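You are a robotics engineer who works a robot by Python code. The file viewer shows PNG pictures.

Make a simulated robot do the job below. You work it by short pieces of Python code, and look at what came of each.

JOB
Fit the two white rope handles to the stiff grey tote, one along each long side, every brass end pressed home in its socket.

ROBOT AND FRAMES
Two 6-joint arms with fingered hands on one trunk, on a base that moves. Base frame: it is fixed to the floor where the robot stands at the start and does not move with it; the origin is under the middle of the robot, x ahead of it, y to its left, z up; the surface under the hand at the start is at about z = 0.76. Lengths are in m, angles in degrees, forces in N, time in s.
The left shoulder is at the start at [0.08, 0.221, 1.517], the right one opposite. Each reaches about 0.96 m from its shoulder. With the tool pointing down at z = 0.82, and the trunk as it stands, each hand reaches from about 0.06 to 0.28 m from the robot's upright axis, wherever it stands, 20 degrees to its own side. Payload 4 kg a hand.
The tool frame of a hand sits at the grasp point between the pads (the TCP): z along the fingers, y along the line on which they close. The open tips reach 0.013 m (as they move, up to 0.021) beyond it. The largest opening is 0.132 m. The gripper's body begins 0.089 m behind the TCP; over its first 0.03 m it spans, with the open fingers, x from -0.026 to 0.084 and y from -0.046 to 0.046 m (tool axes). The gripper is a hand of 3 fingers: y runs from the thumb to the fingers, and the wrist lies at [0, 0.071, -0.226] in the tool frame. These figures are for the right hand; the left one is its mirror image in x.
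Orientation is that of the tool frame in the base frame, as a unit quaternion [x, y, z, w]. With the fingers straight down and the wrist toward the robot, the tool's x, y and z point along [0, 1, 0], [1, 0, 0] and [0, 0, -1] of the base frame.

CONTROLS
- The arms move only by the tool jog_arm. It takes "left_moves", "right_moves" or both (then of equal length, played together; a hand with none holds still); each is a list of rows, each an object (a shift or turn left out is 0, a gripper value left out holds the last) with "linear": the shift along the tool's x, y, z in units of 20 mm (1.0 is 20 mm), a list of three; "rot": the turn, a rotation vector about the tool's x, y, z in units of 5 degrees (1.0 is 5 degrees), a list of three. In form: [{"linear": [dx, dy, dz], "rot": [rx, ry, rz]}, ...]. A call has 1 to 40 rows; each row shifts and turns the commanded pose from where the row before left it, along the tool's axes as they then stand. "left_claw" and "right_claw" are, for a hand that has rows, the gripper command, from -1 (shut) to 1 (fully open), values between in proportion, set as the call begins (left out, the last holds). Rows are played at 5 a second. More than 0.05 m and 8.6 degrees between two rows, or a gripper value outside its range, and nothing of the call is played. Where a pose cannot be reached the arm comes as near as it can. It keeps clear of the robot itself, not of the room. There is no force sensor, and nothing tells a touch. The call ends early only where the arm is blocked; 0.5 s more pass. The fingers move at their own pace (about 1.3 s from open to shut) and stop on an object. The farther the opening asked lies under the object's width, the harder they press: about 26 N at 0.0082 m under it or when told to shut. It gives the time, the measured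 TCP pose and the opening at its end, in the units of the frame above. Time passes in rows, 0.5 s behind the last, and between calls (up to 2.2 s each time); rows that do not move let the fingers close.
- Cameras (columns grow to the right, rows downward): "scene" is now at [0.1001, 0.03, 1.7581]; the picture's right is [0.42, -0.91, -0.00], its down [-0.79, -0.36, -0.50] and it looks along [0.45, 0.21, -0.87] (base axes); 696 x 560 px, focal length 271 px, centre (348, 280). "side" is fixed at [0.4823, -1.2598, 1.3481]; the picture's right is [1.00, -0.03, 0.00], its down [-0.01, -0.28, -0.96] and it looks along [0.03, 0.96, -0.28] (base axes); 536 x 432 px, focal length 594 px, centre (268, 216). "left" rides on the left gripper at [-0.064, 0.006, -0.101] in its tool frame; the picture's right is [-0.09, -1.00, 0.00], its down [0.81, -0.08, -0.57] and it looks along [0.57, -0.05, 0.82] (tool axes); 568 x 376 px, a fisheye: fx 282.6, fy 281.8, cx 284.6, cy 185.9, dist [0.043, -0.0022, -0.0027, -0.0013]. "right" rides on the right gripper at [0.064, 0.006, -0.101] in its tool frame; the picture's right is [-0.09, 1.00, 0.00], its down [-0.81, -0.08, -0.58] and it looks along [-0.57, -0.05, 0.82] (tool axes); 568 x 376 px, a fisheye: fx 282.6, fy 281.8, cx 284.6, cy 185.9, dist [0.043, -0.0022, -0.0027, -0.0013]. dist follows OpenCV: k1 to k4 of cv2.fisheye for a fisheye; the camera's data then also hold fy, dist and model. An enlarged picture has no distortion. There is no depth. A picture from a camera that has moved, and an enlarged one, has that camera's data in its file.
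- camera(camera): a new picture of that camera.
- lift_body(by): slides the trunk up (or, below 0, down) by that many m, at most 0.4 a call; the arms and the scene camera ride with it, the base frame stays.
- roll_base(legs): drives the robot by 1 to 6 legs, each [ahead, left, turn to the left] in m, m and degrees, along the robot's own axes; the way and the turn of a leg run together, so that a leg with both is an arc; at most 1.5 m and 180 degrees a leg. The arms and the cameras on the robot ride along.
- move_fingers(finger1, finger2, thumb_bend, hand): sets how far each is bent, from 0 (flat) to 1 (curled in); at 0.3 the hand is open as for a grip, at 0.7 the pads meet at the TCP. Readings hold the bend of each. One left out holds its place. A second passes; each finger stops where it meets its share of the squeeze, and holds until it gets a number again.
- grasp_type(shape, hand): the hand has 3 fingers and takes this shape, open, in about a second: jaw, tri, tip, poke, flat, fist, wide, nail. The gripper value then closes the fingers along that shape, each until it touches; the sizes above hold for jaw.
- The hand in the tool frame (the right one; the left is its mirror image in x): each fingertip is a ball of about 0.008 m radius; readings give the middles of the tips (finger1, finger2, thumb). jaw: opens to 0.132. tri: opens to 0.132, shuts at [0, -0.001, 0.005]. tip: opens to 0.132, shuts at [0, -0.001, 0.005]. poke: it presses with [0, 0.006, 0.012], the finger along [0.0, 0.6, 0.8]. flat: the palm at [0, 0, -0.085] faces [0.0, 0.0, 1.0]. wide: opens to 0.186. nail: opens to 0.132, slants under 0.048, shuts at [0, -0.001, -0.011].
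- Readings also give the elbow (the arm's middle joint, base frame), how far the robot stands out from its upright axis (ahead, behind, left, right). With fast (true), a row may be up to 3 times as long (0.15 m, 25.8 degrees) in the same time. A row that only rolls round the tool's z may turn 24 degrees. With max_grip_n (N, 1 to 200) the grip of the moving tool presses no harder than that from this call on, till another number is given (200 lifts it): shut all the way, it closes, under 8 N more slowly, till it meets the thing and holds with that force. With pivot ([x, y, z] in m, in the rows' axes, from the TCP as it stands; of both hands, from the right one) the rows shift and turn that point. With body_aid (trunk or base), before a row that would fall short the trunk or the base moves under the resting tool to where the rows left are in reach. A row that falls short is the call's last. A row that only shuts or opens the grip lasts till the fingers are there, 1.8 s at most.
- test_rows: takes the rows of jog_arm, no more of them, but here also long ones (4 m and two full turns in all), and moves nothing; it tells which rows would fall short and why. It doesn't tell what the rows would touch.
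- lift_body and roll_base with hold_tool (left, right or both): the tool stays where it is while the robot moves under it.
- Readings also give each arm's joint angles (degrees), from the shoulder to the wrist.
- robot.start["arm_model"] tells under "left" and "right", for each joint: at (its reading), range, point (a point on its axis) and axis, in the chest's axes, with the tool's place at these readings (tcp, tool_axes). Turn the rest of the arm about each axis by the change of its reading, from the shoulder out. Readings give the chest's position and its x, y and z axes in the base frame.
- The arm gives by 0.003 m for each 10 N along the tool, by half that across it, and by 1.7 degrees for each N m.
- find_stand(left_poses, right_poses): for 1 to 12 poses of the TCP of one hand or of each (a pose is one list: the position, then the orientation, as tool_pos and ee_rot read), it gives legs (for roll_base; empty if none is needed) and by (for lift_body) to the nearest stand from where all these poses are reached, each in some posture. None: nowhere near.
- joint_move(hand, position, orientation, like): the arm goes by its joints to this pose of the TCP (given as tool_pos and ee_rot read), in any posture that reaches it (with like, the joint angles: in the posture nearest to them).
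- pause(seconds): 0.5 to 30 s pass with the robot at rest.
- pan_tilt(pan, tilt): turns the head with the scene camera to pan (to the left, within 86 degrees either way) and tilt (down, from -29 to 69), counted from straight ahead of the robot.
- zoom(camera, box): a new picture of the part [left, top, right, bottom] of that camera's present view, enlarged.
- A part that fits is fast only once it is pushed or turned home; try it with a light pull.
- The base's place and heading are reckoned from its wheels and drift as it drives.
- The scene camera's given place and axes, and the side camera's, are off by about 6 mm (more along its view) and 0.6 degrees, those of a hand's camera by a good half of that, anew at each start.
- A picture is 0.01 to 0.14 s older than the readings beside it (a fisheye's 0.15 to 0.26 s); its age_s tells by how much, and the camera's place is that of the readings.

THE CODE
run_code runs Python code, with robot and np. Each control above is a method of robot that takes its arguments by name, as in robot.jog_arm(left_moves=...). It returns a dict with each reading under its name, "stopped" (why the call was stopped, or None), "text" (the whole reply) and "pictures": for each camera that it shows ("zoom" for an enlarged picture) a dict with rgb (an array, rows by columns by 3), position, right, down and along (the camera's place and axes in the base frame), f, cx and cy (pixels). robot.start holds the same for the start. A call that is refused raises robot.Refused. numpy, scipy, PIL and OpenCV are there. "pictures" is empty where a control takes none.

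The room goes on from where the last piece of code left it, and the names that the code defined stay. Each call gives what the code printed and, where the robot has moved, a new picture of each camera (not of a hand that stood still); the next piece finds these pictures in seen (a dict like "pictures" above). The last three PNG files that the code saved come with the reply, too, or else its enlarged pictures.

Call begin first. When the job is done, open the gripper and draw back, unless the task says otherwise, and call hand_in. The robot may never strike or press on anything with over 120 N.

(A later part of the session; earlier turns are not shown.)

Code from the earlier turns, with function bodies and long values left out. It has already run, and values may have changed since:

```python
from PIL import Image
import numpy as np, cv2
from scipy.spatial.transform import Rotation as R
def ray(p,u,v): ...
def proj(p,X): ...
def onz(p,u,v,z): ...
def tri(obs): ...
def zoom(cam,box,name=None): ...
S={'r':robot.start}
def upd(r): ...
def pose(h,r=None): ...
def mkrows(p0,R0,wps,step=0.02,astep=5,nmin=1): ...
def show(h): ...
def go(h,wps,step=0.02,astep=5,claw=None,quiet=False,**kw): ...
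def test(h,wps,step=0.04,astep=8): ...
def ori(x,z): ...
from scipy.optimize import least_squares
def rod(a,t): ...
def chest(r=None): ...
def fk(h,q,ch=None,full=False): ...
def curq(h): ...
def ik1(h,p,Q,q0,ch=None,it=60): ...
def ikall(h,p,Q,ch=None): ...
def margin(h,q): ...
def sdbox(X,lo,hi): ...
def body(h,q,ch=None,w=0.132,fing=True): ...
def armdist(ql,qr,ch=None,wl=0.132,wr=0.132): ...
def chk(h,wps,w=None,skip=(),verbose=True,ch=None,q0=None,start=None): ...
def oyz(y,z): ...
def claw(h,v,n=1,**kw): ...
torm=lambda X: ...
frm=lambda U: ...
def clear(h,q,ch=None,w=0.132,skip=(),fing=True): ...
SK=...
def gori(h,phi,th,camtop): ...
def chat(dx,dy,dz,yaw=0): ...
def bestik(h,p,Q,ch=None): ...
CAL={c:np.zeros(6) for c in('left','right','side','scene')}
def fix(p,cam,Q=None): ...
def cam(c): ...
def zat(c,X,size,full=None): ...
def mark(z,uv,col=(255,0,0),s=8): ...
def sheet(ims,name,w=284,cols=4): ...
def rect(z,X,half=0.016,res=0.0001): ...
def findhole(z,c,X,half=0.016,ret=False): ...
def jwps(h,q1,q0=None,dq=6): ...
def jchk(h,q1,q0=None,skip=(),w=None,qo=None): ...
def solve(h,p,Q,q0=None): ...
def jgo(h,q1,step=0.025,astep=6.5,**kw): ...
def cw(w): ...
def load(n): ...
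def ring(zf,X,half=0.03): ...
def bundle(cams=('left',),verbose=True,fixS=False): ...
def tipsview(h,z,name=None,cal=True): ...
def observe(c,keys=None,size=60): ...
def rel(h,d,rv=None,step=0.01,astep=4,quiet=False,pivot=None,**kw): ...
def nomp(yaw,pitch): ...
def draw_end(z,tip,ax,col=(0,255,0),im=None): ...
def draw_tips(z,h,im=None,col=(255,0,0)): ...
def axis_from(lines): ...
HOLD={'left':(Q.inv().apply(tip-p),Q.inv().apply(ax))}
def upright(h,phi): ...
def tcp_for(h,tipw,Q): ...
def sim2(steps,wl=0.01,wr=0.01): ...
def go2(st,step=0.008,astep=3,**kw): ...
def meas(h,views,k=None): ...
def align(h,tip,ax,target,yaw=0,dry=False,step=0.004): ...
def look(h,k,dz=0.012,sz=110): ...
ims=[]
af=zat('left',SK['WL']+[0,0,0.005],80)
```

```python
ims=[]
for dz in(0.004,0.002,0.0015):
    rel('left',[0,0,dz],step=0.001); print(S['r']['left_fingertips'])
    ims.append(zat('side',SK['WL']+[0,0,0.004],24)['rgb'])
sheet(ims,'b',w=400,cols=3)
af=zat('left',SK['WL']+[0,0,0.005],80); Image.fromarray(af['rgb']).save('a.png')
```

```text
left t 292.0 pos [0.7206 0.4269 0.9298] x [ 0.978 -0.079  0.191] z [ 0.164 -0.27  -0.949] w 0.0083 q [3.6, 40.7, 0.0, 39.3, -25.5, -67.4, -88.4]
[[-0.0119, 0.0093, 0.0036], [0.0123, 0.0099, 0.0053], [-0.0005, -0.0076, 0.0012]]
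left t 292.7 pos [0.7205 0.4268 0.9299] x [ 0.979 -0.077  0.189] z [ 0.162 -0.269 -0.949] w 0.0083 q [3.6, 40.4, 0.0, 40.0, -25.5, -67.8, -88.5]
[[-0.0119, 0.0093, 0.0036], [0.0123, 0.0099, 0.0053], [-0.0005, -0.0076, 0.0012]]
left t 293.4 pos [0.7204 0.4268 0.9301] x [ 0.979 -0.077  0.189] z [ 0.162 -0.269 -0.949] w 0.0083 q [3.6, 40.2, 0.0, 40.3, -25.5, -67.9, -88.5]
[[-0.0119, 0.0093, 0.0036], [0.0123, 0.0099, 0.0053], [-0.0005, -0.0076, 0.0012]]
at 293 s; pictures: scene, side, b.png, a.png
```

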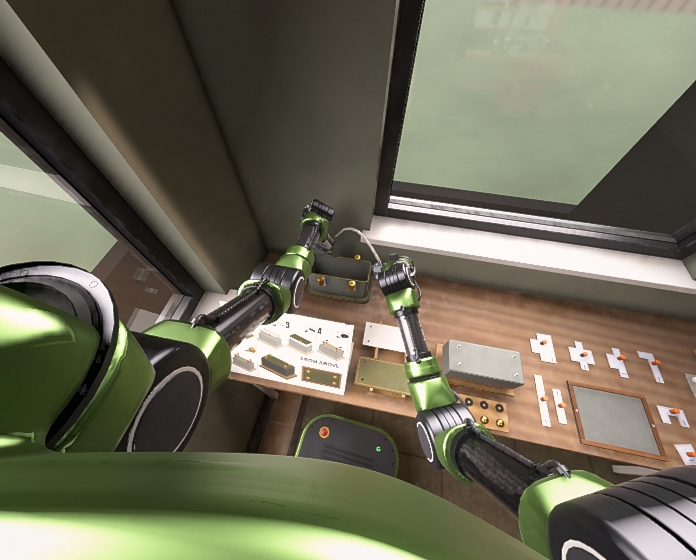

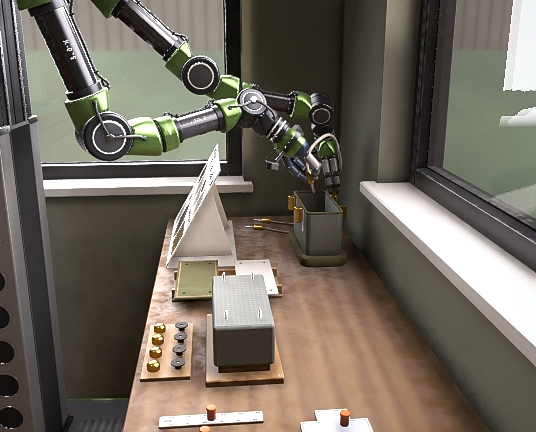

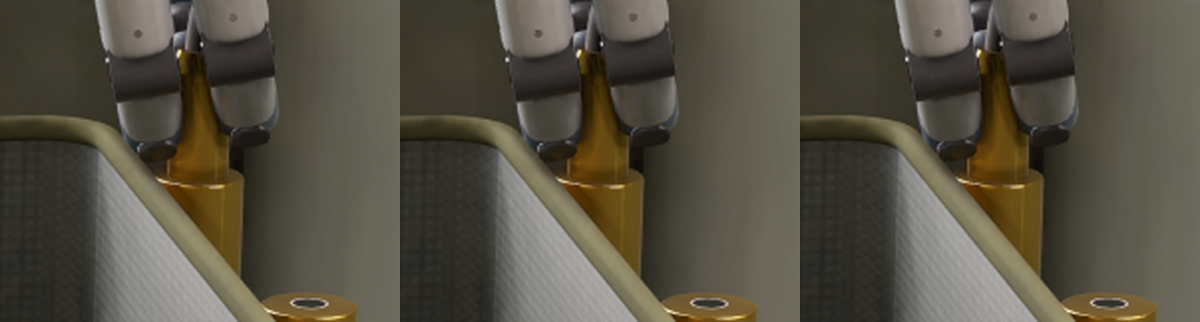

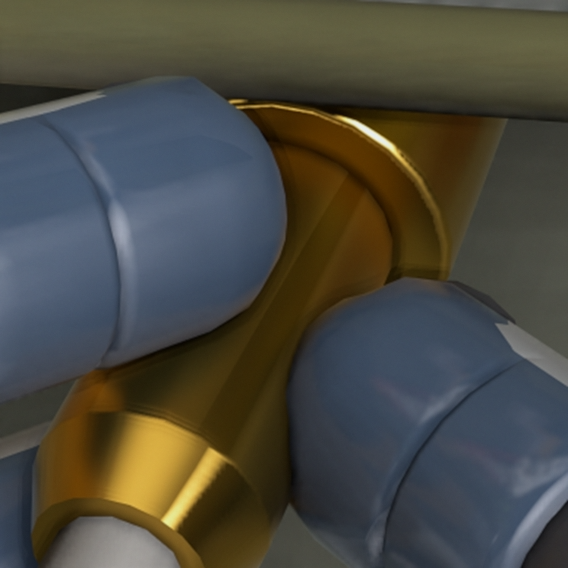

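```python
ims=[]
for dz in(0.002,0.002):
    rel('left',[0,0,dz],step=0.001); print(S['r']['left_fingertips'])
    ims.append(zat('side',SK['WL']+[0,0,0.004],24)['rgb'])
rel('left',[0,0,-0.004],step=0.001)
ims.append(zat('side',SK['WL']+[0,0,0.004],24)['rgb'])
sheet(ims,'b',w=400,cols=3)
```

```text
left t 294.1 pos [0.7187 0.4274 0.9291] x [ 0.979 -0.08   0.187] z [ 0.16  -0.268 -0.95 ] w 0.0082 q [3.6, 40.0, 0.0, 40.8, -25.5, -68.3, -88.7]
[[-0.0119, 0.0093, 0.0036], [0.0123, 0.0099, 0.0053], [-0.0005, -0.0076, 0.0012]]
left t 294.8 pos [0.7197 0.4256 0.9319] x [ 0.979 -0.08   0.187] z [ 0.16  -0.268 -0.95 ] w 0.0082 q [3.5, 39.8, 0.0, 41.5, -25.4, -68.7, -88.9]
[[-0.0117, 0.0093, 0.0054], [0.0123, 0.0099, 0.0053], [-0.0005, -0.0076, 0.0012]]
left t 295.8 pos [0.7187 0.4271 0.9299] x [ 0.978 -0.081  0.191] z [ 0.163 -0.27  -0.949] w 0.0082 q [3.5, 40.3, 0.0, 40.3, -25.4, -67.9, -88.5]
at 296 s; pictures: scene, side, b.png
```

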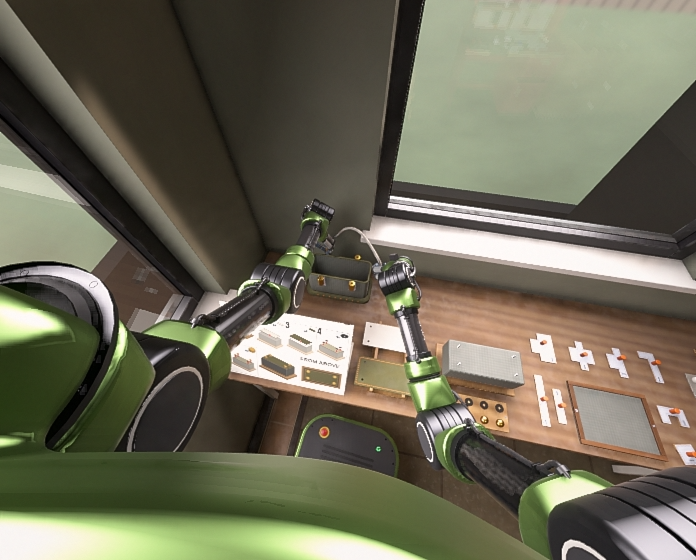

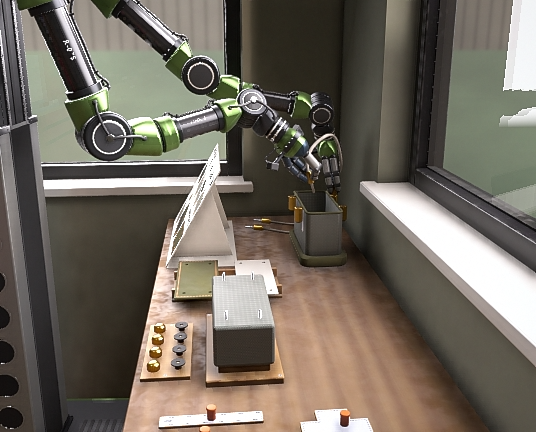

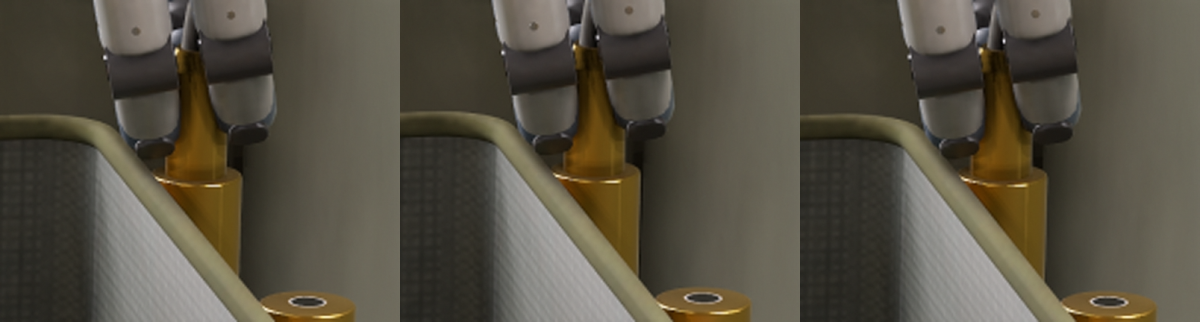

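```python
rel('left',[0,0,0.0015],step=0.001)
claw('left',cw(0.032),n=2)
rel('left',[0,0,0.015],step=0.005)
rel('left',[-0.05,0.015,0.03],step=0.008)
af=zat('left',SK['WL']+[0,0,0.02],170); Image.fromarray(af['rgb']).save('a.png')
bf=zoom('side',[290,110,380,225],'b')
```

```text
left t 296.2 pos [0.7187 0.4272 0.9299] x [ 0.978 -0.079  0.191] z [ 0.164 -0.27  -0.949] w 0.0082 q [3.5, 40.3, 0.0, 40.2, -25.4, -67.9, -88.5]
left w 0.0321 bend [0.6, 0.6, 0.61] tips [[-0.0122, 0.0237, 0.0063], [0.0118, 0.0256, 0.0045], [0.0001, -0.0252, 0.0037]]
left t 298.6 pos [0.7193 0.4254 0.9445] x [ 0.978 -0.081  0.191] z [ 0.164 -0.268 -0.949] w 0.0321 q [3.5, 39.0, 0.0, 45.0, -25.0, -71.1, -90.1]
left t 300.6 pos [0.6689 0.4401 0.9735] x [ 0.978 -0.081  0.191] z [ 0.164 -0.268 -0.949] w 0.0321 q [5.3, 28.0, 0.0, 68.7, -23.3, -81.9, -97.1]
at 301 s; pictures: scene, left, side, a.png, b.png
```

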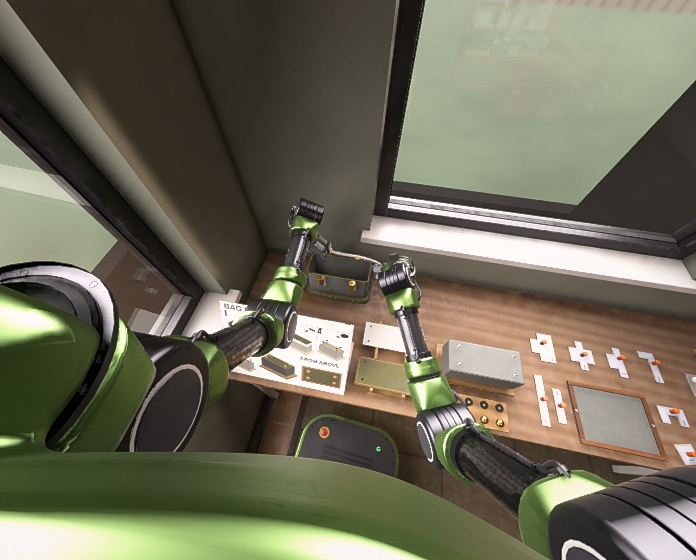

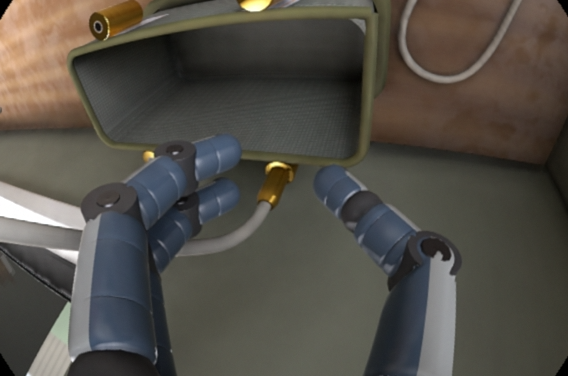

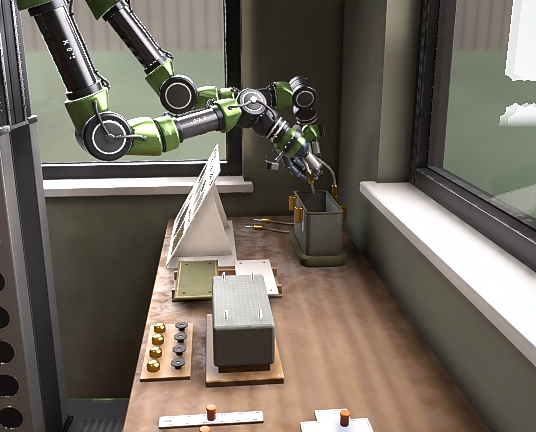

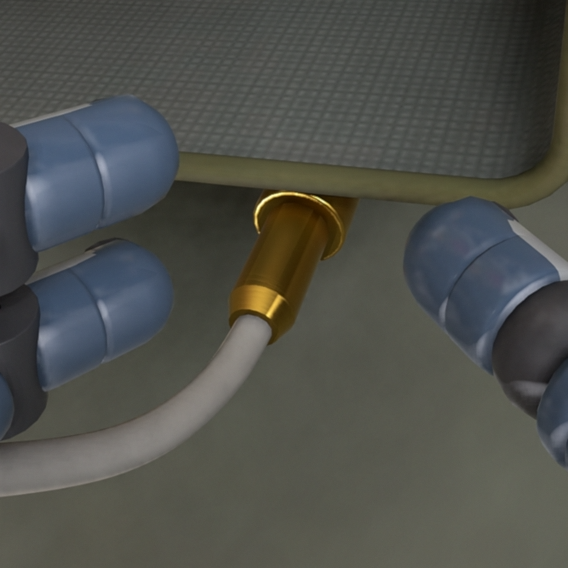

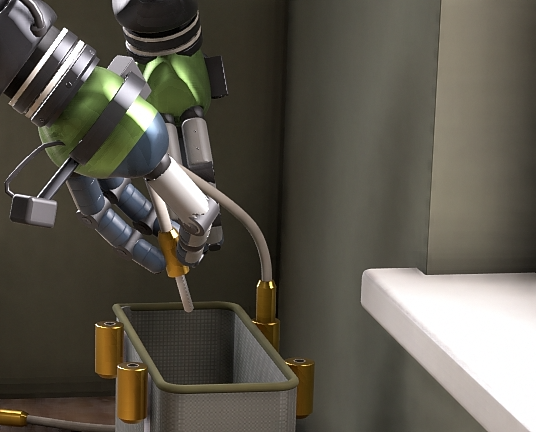

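```python
p,Q=pose('left')
wps=[(p+[-0.06,0.03,0.05],Q),(p+[-0.10,0.03,0.16],gori('left',-10,50,0))]
ok,q=chk('left',wps)
if ok: go('left',wps)
PARKL=np.array([5,5,132,-45,-65,-72.]); print(jchk('left',PARKL),fk('left',PARKL)[0]); jgo('left',PARKL)
zc=zoom('scene',[190,330,420,500],'a')
claw('right',-1,n=3,max_grip_n=200)
```

```text
[0.6089 0.4701 1.0235] q [  10.   20.   90.  -22.  -92. -106.] margin 22.6 err 0.0 jump 5 (0.053, 'tip', 'tote') (0.157, 'fore', 'wrist')
[0.5689 0.4701 1.1335] q [  8.   1. 124. -28. -78. -99.] margin 22.9 err 0.0 jump 6 (0.106, 'fore', 'sign') (0.173, 'wrist', 'wrist')
left t 303.7 pos [0.5687 0.4694 1.1362] x [ 0.757 -0.13   0.64 ] z [ 0.631 -0.109 -0.769] w 0.0321 q [7.3, 0.9, 0.0, 124.4, -28.5, -78.5, -98.6]
((0.141, 'tip', 'pier'), (0.173, 'wrist', 'wrist'), 65) [0.6114 0.5    1.3289]
left t 306.3 pos [0.6158 0.5001 1.3273] x [ 0.221 -0.046  0.974] z [ 0.973  0.081 -0.217] w 0.0321 q [5.2, 4.7, 0.0, 132.2, -44.8, -64.5, -71.8]
right w 0.0023 bend [0.72, 0.74, 0.78] tips [[0.0117, 0.0025, 0.0034], [-0.0119, -0.0012, 0.0008], [0.0003, -0.0039, 0.0001]]
at 308 s; pictures: scene, left, side, a.png
```

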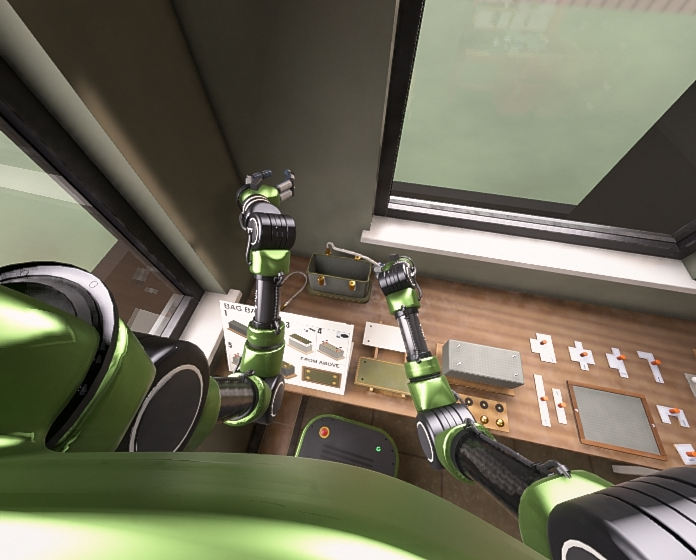

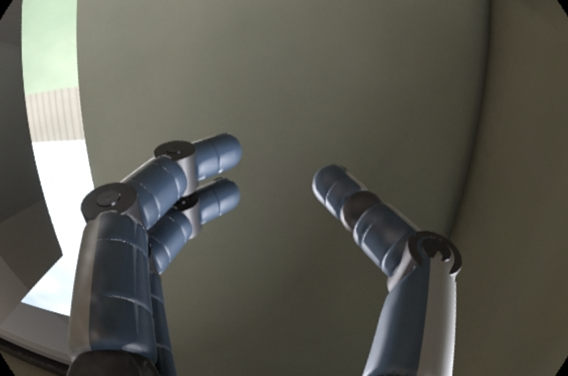

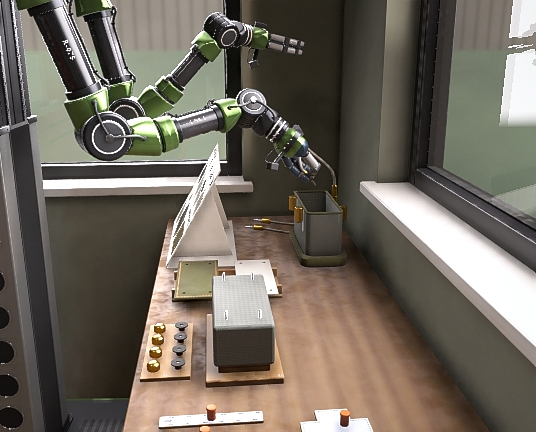

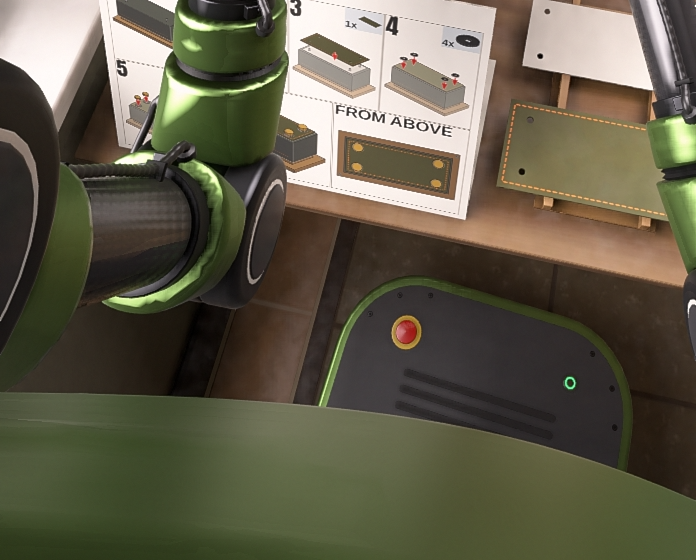

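```python
af=fix(zoom('right',[185,50,385,280],'a'),'right'); bf=fix(zoom('side',[275,135,355,205],'b'),'side')
```

```text
at 308 s; pictures: a.png, b.png
```

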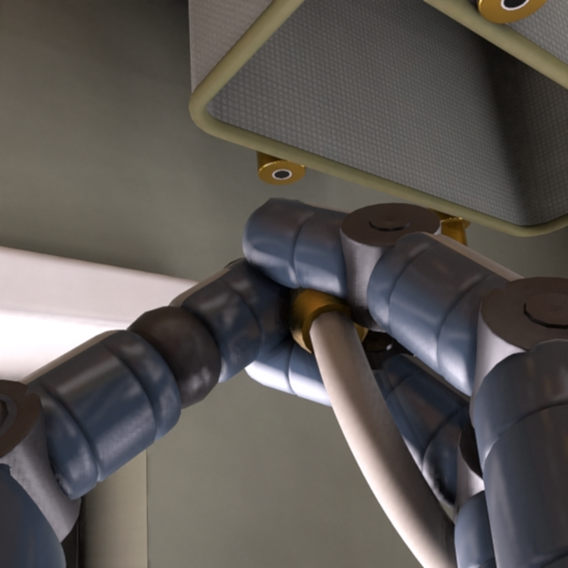

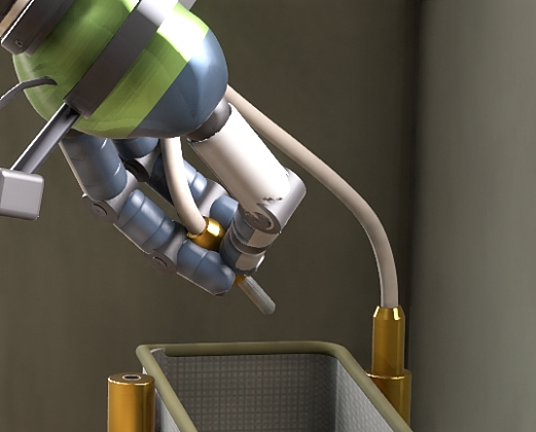

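```python
def intool(z,h):
    p,Q=pose(h); z=dict(z); z['position']=Q.inv().apply(z['position']-p)
    for k in('right','down','along'): z[k]=Q.inv().apply(z[k])
    return z
v1=intool(bf,'right')
Qn=gori('right',90,80,0)
wps=[([0.63,0.20,1.02],Qn)]; ok,q=chk('right',wps,w=0.005)
if ok: go('right',wps,step=0.01,astep=3)
af=fix(zoom('right',[185,50,385,280],'a'),'right'); bf=fix(zoom('side',[280,145,350,205],'b'),'side'); v2=intool(bf,'right'); print(S['r']['right_fingertips'])
```

```text
[0.63 0.2  1.02] q [ -24.   25.   79.   -9.  -64. -151.] margin 20.9 err 0.0 jump 7 (0.094, 'tip', 'tote') (0.183, 'wrist', 'wrist')
right t 312.4 pos [0.6287 0.2009 1.0196] x [ 0.007 -0.985 -0.172] z [-0.003  0.172 -0.985] w 0.0022 q [-24.4, 25.2, 0.0, 79.1, -9.1, -64.2, -151.3]
[[0.0127, 0.0019, 0.0032], [-0.0119, -0.0012, 0.0008], [0.0003, -0.0039, 0.0001]]
at 312 s; pictures: scene, right, side, a.png, b.png
```

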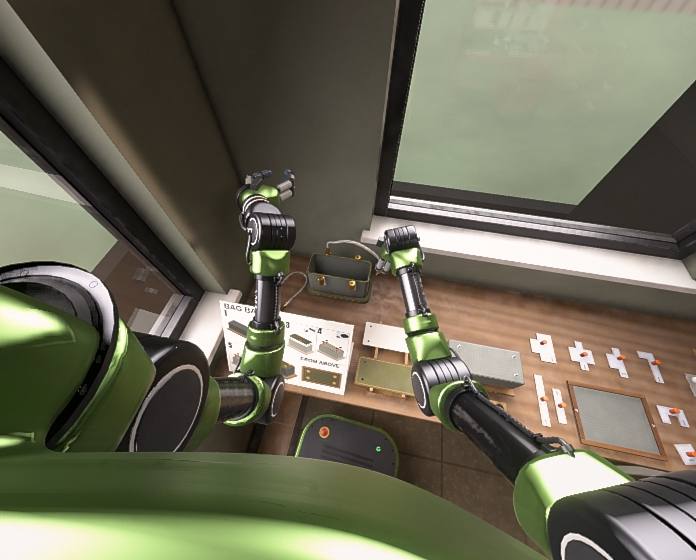

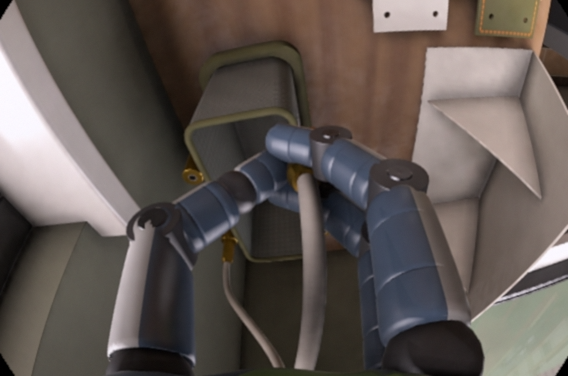

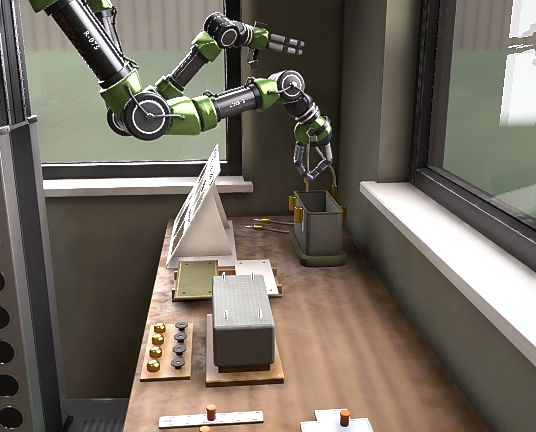

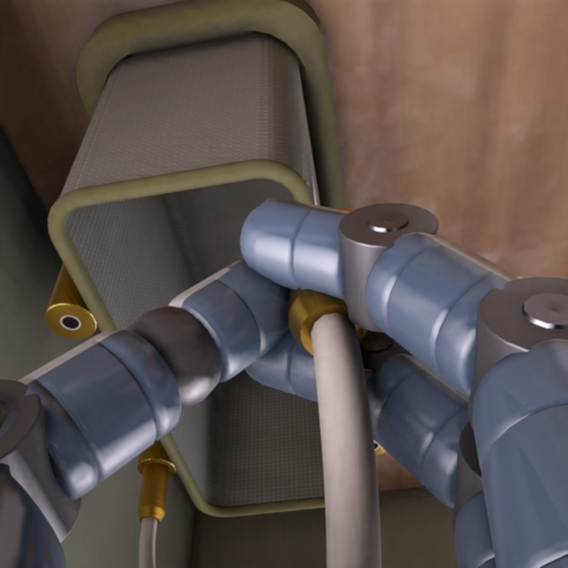

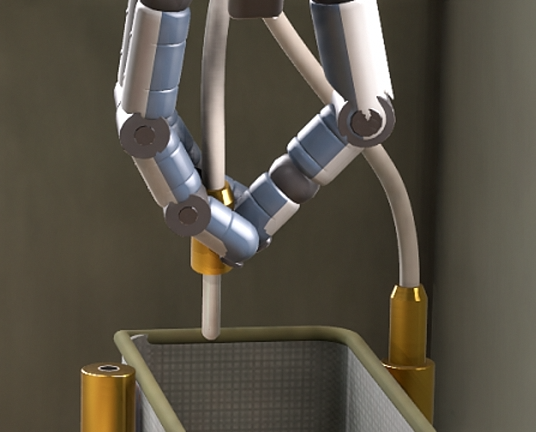

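```python
t,e=tri([(v1,272,311),(v2,211,337)]); a_=axis_from([(v1,(272,311),(200,230)),(v2,(211,337),(216,190))]); a_=-a_
t2,e2=tri([(v1,200,230),(v2,216,191)])
print(t,e,a_,t2,e2,np.linalg.norm(t-t2),(t2-t)/np.linalg.norm(t-t2)); HOLD['right']=(t,a_)
def upright(h,phi):
    t,a_=HOLD[h]; Q0=gori(h,phi,80,0); v=Q0.apply(a_); w=np.cross(v,[0,0,1.]); ang=np.arctan2(np.linalg.norm(w),v[2])
    return R.from_rotvec(w/max(np.linalg.norm(w),1e-9)*ang)*Q0
for base in[(-0.011,0.163),(0.02,0.27)]:
  for phi in(15,45,70,90):
    Qi=upright('right',phi); T=tcp_for('right',SK['WR']+[0,0,-0.03],Qi)
    for dz in(0,-0.04,-0.08,-0.12,-0.16):
        ch=chat(*base,dz); q,e=ik1('right',T,Qi,[-25,35,50,-20,-60,-110],ch)
        if e<1e-3 and q[2]>25: print(base,phi,dz,Qi.apply([0,0,1]).round(2),q.round(0),clear('right',q,ch,0.03,('tote',)),clear('right',q,ch,0.0,('tote',))); break
```

```text
[-0.0048  0.0083  0.0478] [0.0, 0.0] [ 0.1352  0.0199 -0.9906] [ 0.0034  0.01   -0.0128] [0.0009, 0.0009] 0.06115690212144002 [ 0.1337  0.0281 -0.9906]
(0.02, 0.27) 70 -0.12 [-0.07 -0.12 -0.99] [ -27.   52.   37.  -35.  -69. -129.] (-0.021, 'fing', 'sill') (-0.015, 'palm', 'pier')
(0.02, 0.27) 90 -0.08 [-0.02 -0.14 -0.99] [ -26.   47.   40.  -27.  -56. -147.] (-0.018, 'fing', 'sill') (-0.015, 'fing', 'sill')
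at 312 s; pictures: none, as the robot has not moved
```

```python
QLp=nomp(-30,65)
qa=solve('left',[0.59,0.33,1.14],QLp,np.array([0,10,110,0,-90,0.])); print(qa.round(0),jchk('left',qa))
print([w[0].round(3).tolist() for w in jwps('left',qa)[::3]])
q2=solve('left',[0.655,0.285,1.11],QLp,qa); print(q2.round(0),armdist(q2,curq('right'),None,0.04,0.005))
q3=solve('left',[0.73,0.345,1.07],nomp(-10,65),qa); print(q3.round(0),clear('left',q3,None,0.01))
```

```text
[   6.    4.  119.   15. -102.  -30.] ((0.133, 'tip', 'pier'), (0.09, 'cam', 'wrist'), 66)
[[0.62, 0.484, 1.303], [0.628, 0.436, 1.239], [0.618, 0.384, 1.184], [0.59, 0.33, 1.14]]
[ -1.  11. 105.  12. -93. -26.] (0.048, 'tip', 'palm')
[ -1.  17.  89.   4. -82.  -9.] (0.034, 'tip', 'pier')
at 312 s; pictures: none, as the robot has not moved
```

```python
claw('left',cw(0.045))
jgo('left',qa)
af=fix(cam('left'),'left'); bf=fix(zoom('side',[270,95,370,205],'b'),'side'); cf=zoom('scene',[300,200,420,300],'c')
```

```text
left w 0.0446 bend [0.56, 0.57, 0.56] tips [[-0.0127, 0.0312, 0.0055], [0.0122, 0.0297, 0.0047], [0.0003, -0.0322, 0.0039]]
left t 317.8 pos [0.5919 0.3322 1.1385] x [0.494 0.869 0.005] z [ 0.789 -0.446 -0.423] w 0.0446 q [5.4, 3.4, 0.0, 119.2, 14.0, -101.1, -29.7]
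at 318 s; pictures: scene, left, side, b.png, c.png
```

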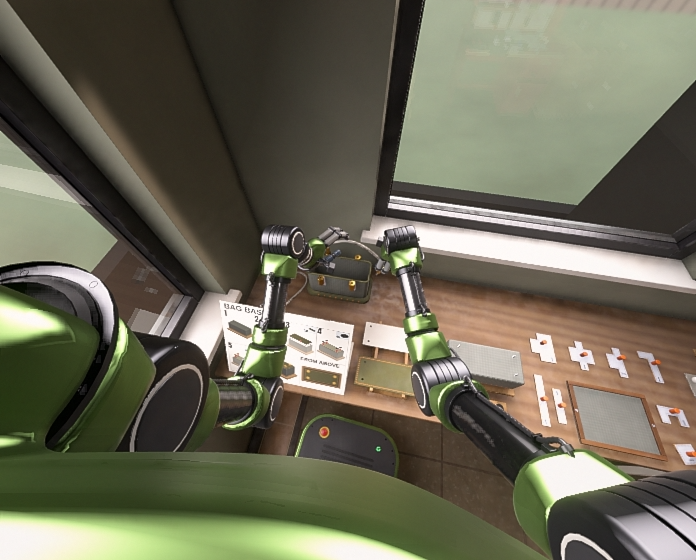

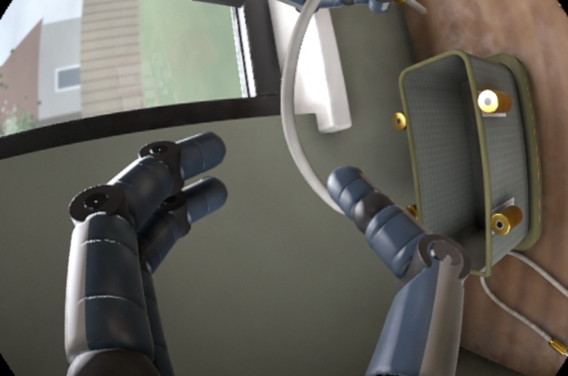

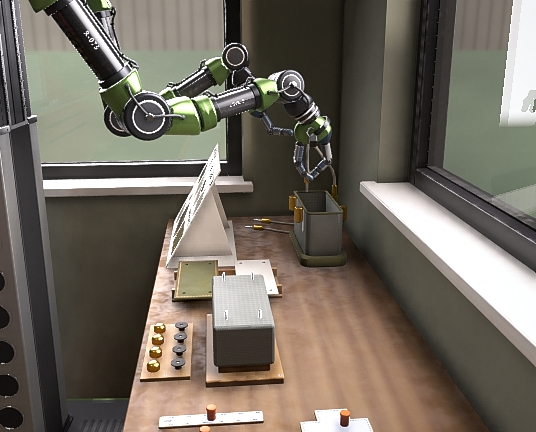

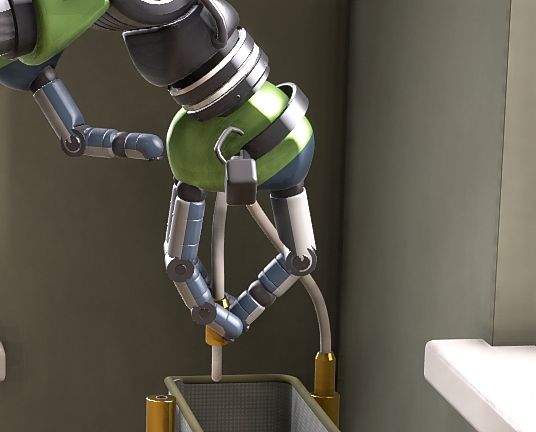

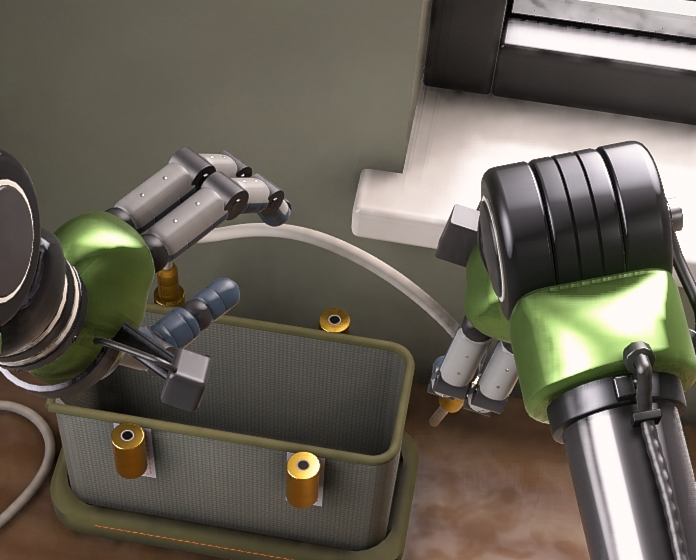

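```python
def register(z,obs):
    def f(x):
        CAL['scene']=x; zf=fix(z,'scene'); return np.r_[np.concatenate([proj(zf,SK[k])-uv for k,uv in obs.items()])/1.5,x[:3]/0.012,x[3:]/0.008]
    s=least_squares(f,np.zeros(6),x_scale=0.01); CAL['scene']=s.x; return fix(z,'scene'),s.fun
cff,res=register(cf,dict(NL=(128,436),NR=(303,465),WR=(334,320))); print(res.round(1))
def dense(pts,n=200):
    pts=np.array(pts,float); s=np.r_[0,np.cumsum(np.linalg.norm(np.diff(pts,axis=0),axis=1))]
    from scipy.interpolate import CubicSpline
    return CubicSpline(s,pts)(np.linspace(0,s[-1],n))
def curve3(zA,A,zB,B):
    out=[]; Bd=dense(B)
    for a_ in A:
        c=[(tri([(zA,*a_),(zB,*b_)])) for b_ in Bd]; X,e=min(c,key=lambda t:t[1][0]); out.append(X); print(X,e)
    return np.array(out)
cur=curve3(cff,[(455,335),(430,311),(400,284),(370,262),(340,245),(300,233),(260,229),(220,235)],af,[(312,2),(297,35),(289,70),(287,105),(292,140),(305,170),(323,193),(338,208)])
p,Q=pose('right'); t,a_=HOLD['right']; topX=p+Q.apply(t+a_*0.063); print('X top',topX,np.linalg.norm(cur[0]-topX))
print(np.cumsum(np.linalg.norm(np.diff(np.vstack([SK['WL']+[0,0,0.034],cur[::-1]]),axis=0),axis=1))[::-1])
```

```text
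[-1.   0.4  0.6  0.4  0.5 -0.8 -0.5 -0.7  0.  -0.8 -0.5  1.3]
[0.6235 0.2144 1.0767] [0.0104, 0.0104]
[0.6174 0.2262 1.0893] [0.0018, 0.0018]
[0.6211 0.2448 1.1004] [0.0, 0.0]
[0.6275 0.264  1.1061] [0.0001, 0.0001]
[0.6326 0.2827 1.1089] [0.0001, 0.0001]
[0.6349 0.3067 1.1092] [0.0, 0.0]
[0.6385 0.3312 1.1008] [0.0001, 0.0001]
[0.646  0.358  1.0786] [0.0, 0.0]
X top [0.6187 0.1946 1.0335] 0.0477996009538189
[0.3329 0.3147 0.2927 0.2717 0.2521 0.2279 0.2018 0.1662]
at 318 s; pictures: none, as the robot has not moved
```

```python
QLp=nomp(-20,65); Gp=np.array([0.631,0.277,1.108]); zt=QLp.apply([0,0,1])
T=Gp-zt*0.003
wps=[(T-zt*0.035,QLp),(T,QLp)]; ok,q=chk('left',wps)
go('left',wps[:1],step=0.01)
a1=fix(cam('left'),'left'); Image.fromarray(draw_tips(a1,'left',mark(a1,proj(a1,Gp)))).save('a.png')
cf=fix(zoom('scene',[320,210,410,285]),'scene'); Image.fromarray(draw_tips(cf,'left',mark(cf,proj(cf,Gp)))).save('b.png')
```

```text
[0.5986 0.2888 1.1241] q [ -5.   2. 118.   6. -96. -13.] margin 15.5 err 0.0 jump 6 (0.133, 'palm', 'sign') (0.044, 'cam', 'wrist')
[0.6284 0.2779 1.1093] q [ -6.   5. 111.   6. -93. -12.] margin 20.6 err 0.0 jump 4 (0.125, 'fore', 'sign') (0.034, 'cam', 'wrist')
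left t 319.4 pos [0.5979 0.2891 1.1249] x [ 0.342  0.94  -0.002] z [ 0.852 -0.311 -0.421] w 0.0446 q [-5.3, 1.7, 0.0, 118.7, 6.2, -96.0, -12.6]
at 319 s; pictures: scene, left, side, a.png, b.png
```

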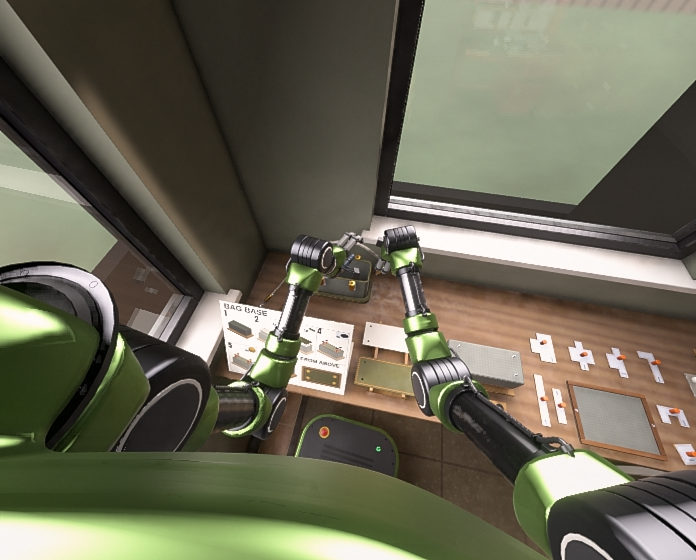

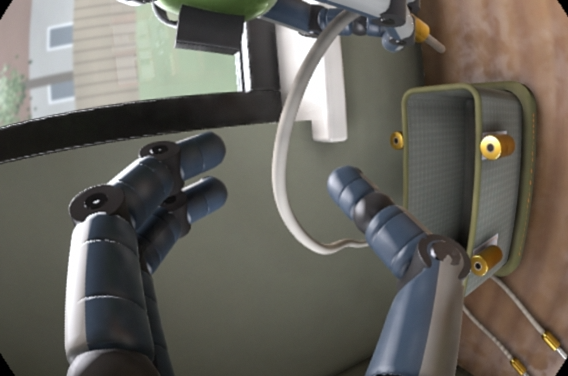

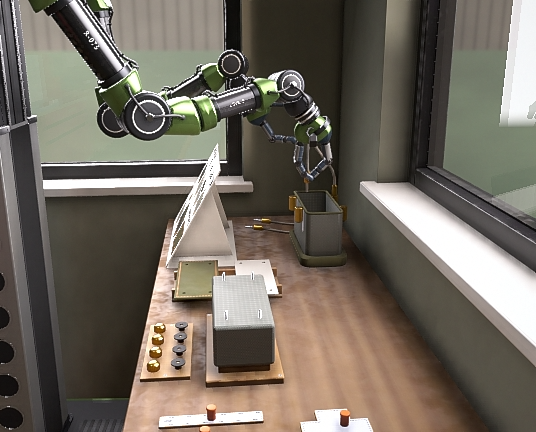

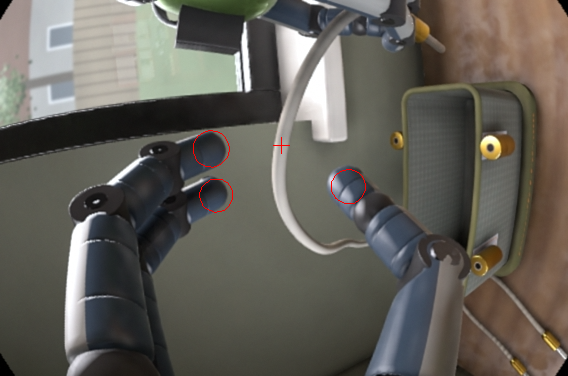

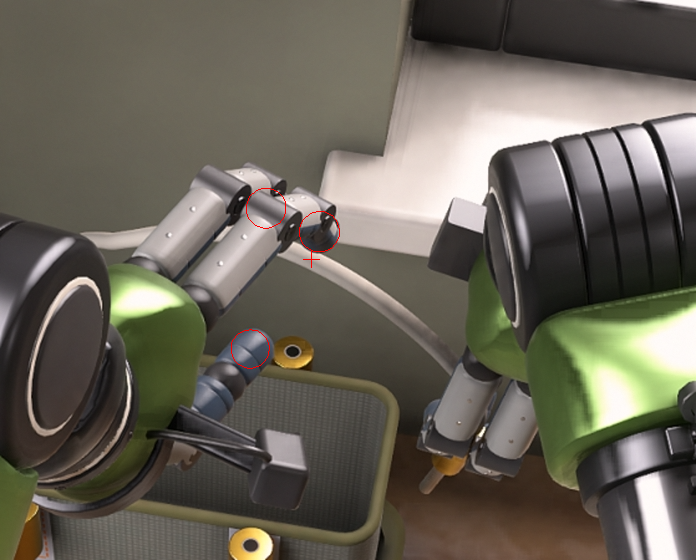

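```python
go('left',wps[1:],step=0.007)
a1=fix(zoom('left',[185,60,385,260],'a'),'left')
claw('left',-1,n=4,max_grip_n=8)
a2=fix(zoom('left',[185,60,385,260],'b'),'left')
```

```text
left t 321.1 pos [0.6263 0.2774 1.1083] x [ 0.345  0.939 -0.002] z [ 0.851 -0.313 -0.422] w 0.0446 q [-6.5, 5.2, 0.0, 111.6, 5.7, -92.3, -12.0]
left w 0.0 bend [0.69, 0.69, 0.7] tips [[-0.0112, 0.0096, 0.006], [0.0122, 0.0084, 0.0057], [-0.0004, -0.0095, 0.0058]]
at 324 s; pictures: scene, left, side, a.png, b.png
```

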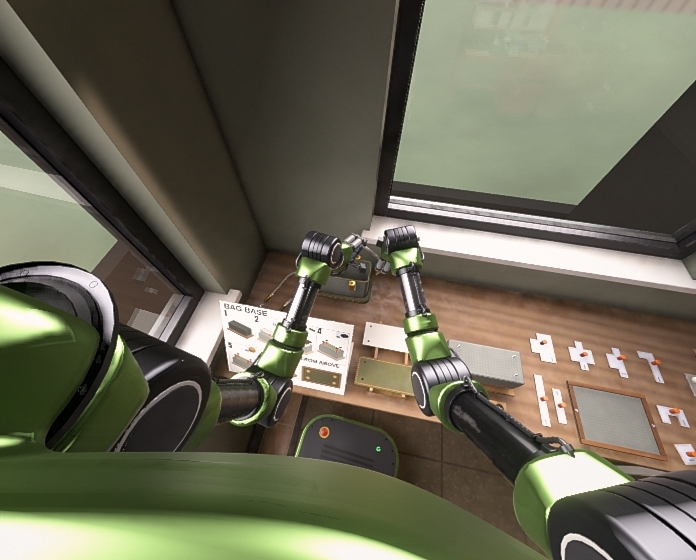

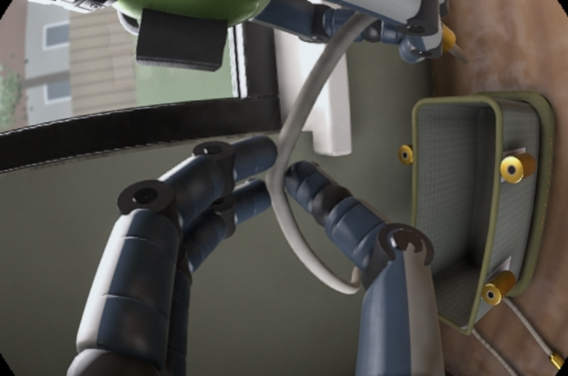

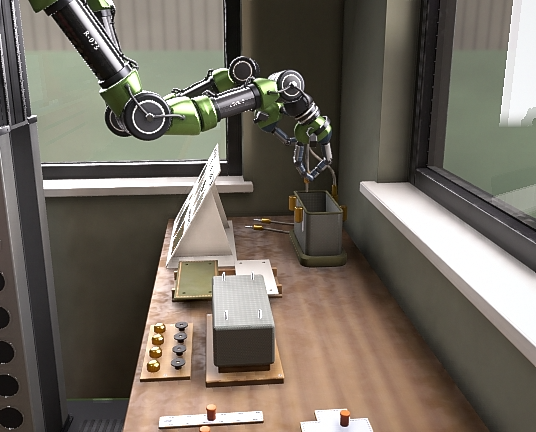

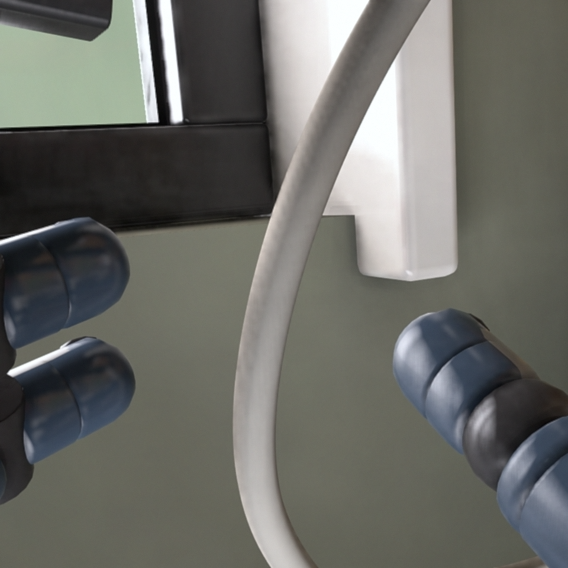

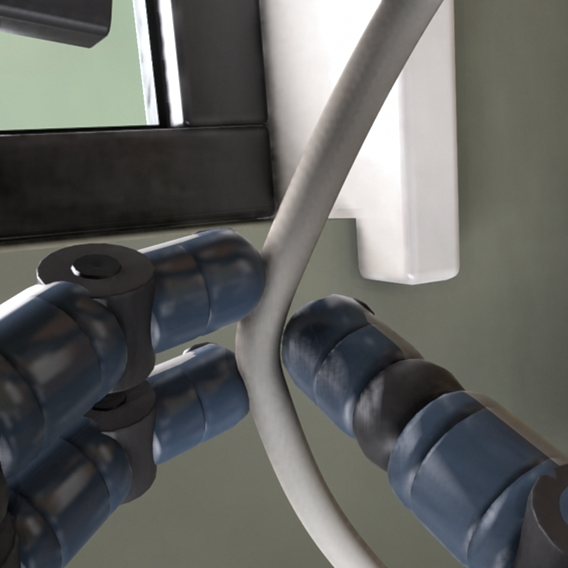

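```python
rel('right',[0,0,-0.012],step=0.004)
claw('right',cw(0.012),n=2)
bf=zoom('side',[275,110,365,205],'a')
claw('right',cw(0.04),n=2)
bf=zoom('side',[275,110,365,205],'b')
```

```text
right t 324.6 pos [0.6283 0.2006 1.0081] x [ 0.007 -0.985 -0.17 ] z [-0.002  0.17  -0.985] w 0.0023 q [-24.5, 25.0, 0.0, 77.5, -9.3, -62.4, -151.0]
right w 0.0138 bend [0.64, 0.65, 0.67] tips [[0.0118, 0.0177, 0.006], [-0.0117, 0.0168, 0.006], [-0.0004, -0.0151, 0.0037]]
right w 0.0415 bend [0.54, 0.61, 0.58] tips [[0.0115, 0.0342, 0.0063], [-0.0116, 0.0239, 0.0039], [0.0002, -0.0289, 0.0039]]
at 329 s; pictures: scene, right, side, a.png, b.png
```

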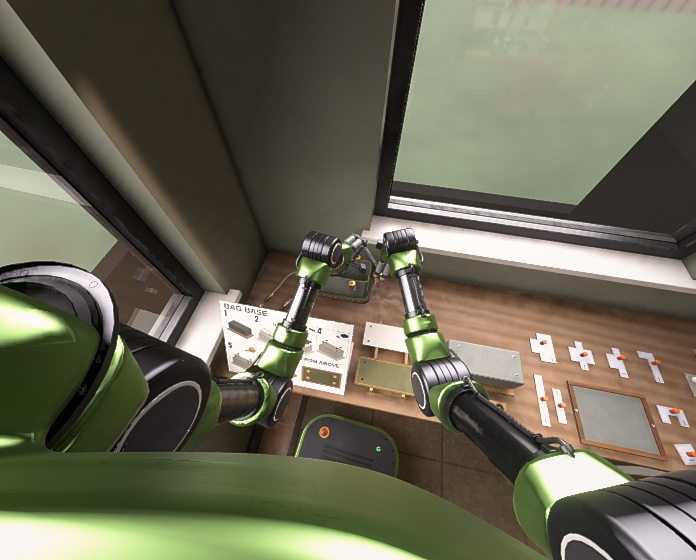

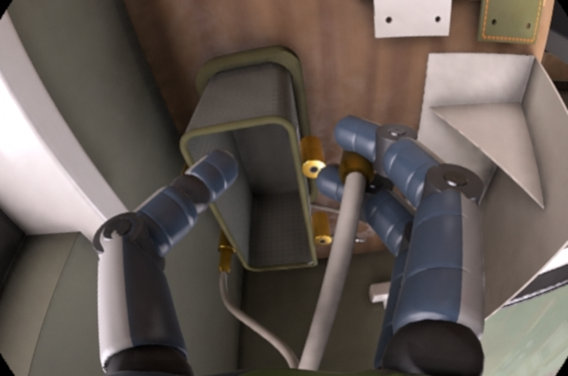

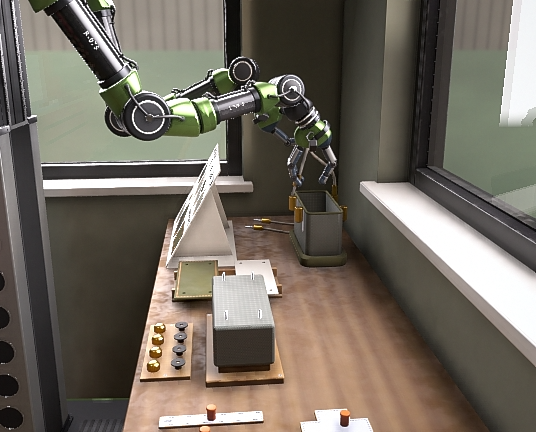

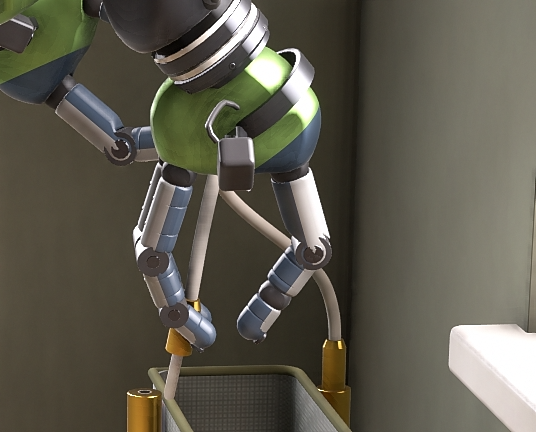

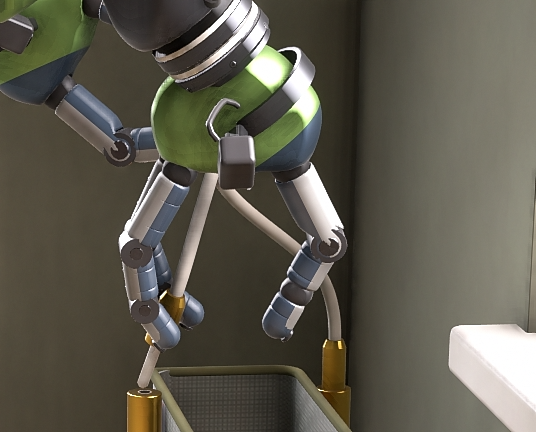

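```python
r=upd(robot.move_fingers(finger1=0.47,finger2=0.68,hand='right')); print(r['right_bend'],r['right_fingertips'])
bf=zoom('side',[275,110,365,205],'a'); Image.fromarray(cam('right')['rgb']).save('b.png')
```

```text
[0.57, 0.54, 0.58] [[0.0112, 0.0287, 0.0061], [-0.0116, 0.0336, 0.0079], [0.0002, -0.0289, 0.0039]]
at 336 s; pictures: scene, right, side, a.png, b.png
```

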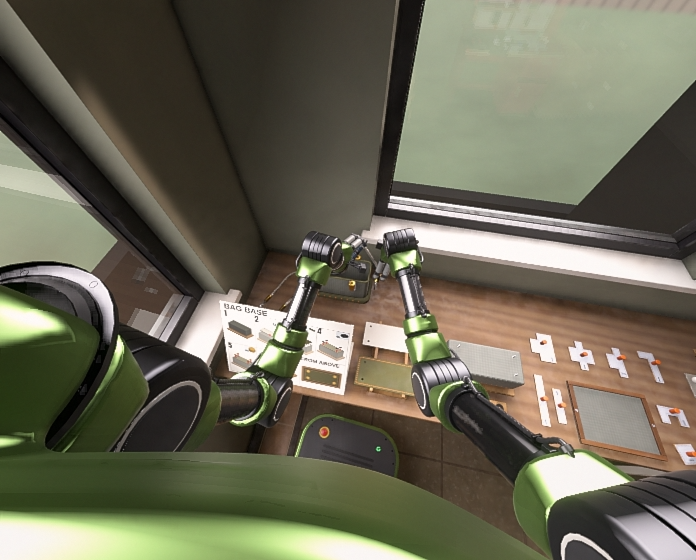

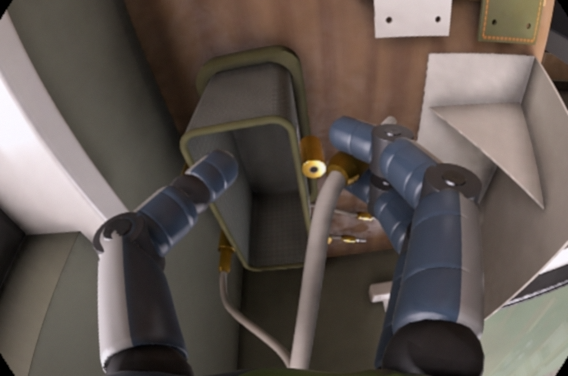

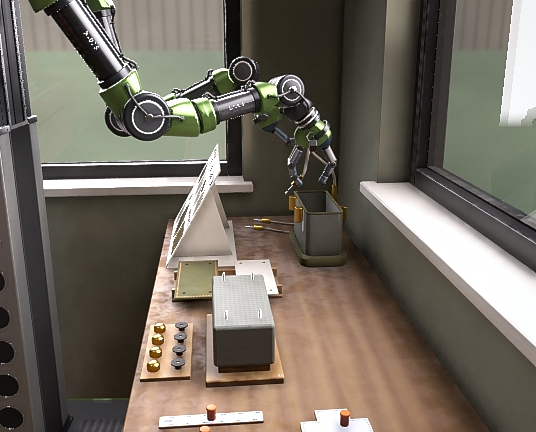

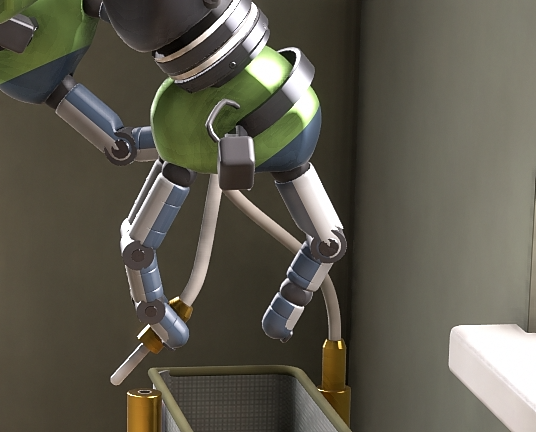

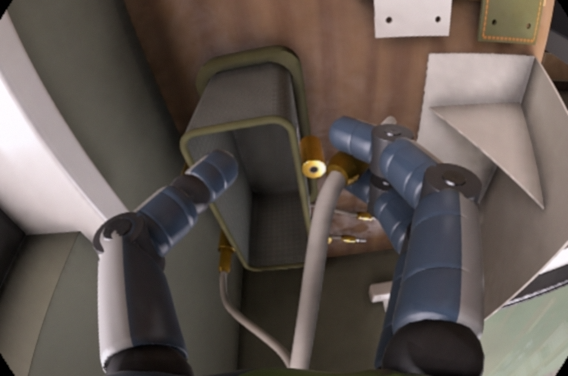

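```python
r=upd(robot.pause(seconds=1)); print(r['right_bend'],r['right_fingertips'])
r=upd(robot.move_fingers(finger1=0.68,finger2=0.38,hand='right')); print(r['right_bend'],r['right_fingertips'])
r=upd(robot.pause(seconds=1)); print(r['right_bend'],r['right_fingertips'])
bf=zoom('side',[275,110,365,205],'a')
```

```text
[0.57, 0.54, 0.58] [[0.0118, 0.0289, 0.0057], [-0.0116, 0.0336, 0.0079], [0.0002, -0.0289, 0.0039]]
[0.63, 0.38, 0.58] [[0.012, 0.0193, 0.007], [-0.0122, 0.0608, 0.0049], [0.0002, -0.0289, 0.0039]]
[0.63, 0.38, 0.58] [[0.012, 0.0193, 0.007], [-0.0122, 0.0608, 0.0049], [0.0002, -0.0289, 0.0039]]
at 345 s; pictures: scene, right, side, a.png
```

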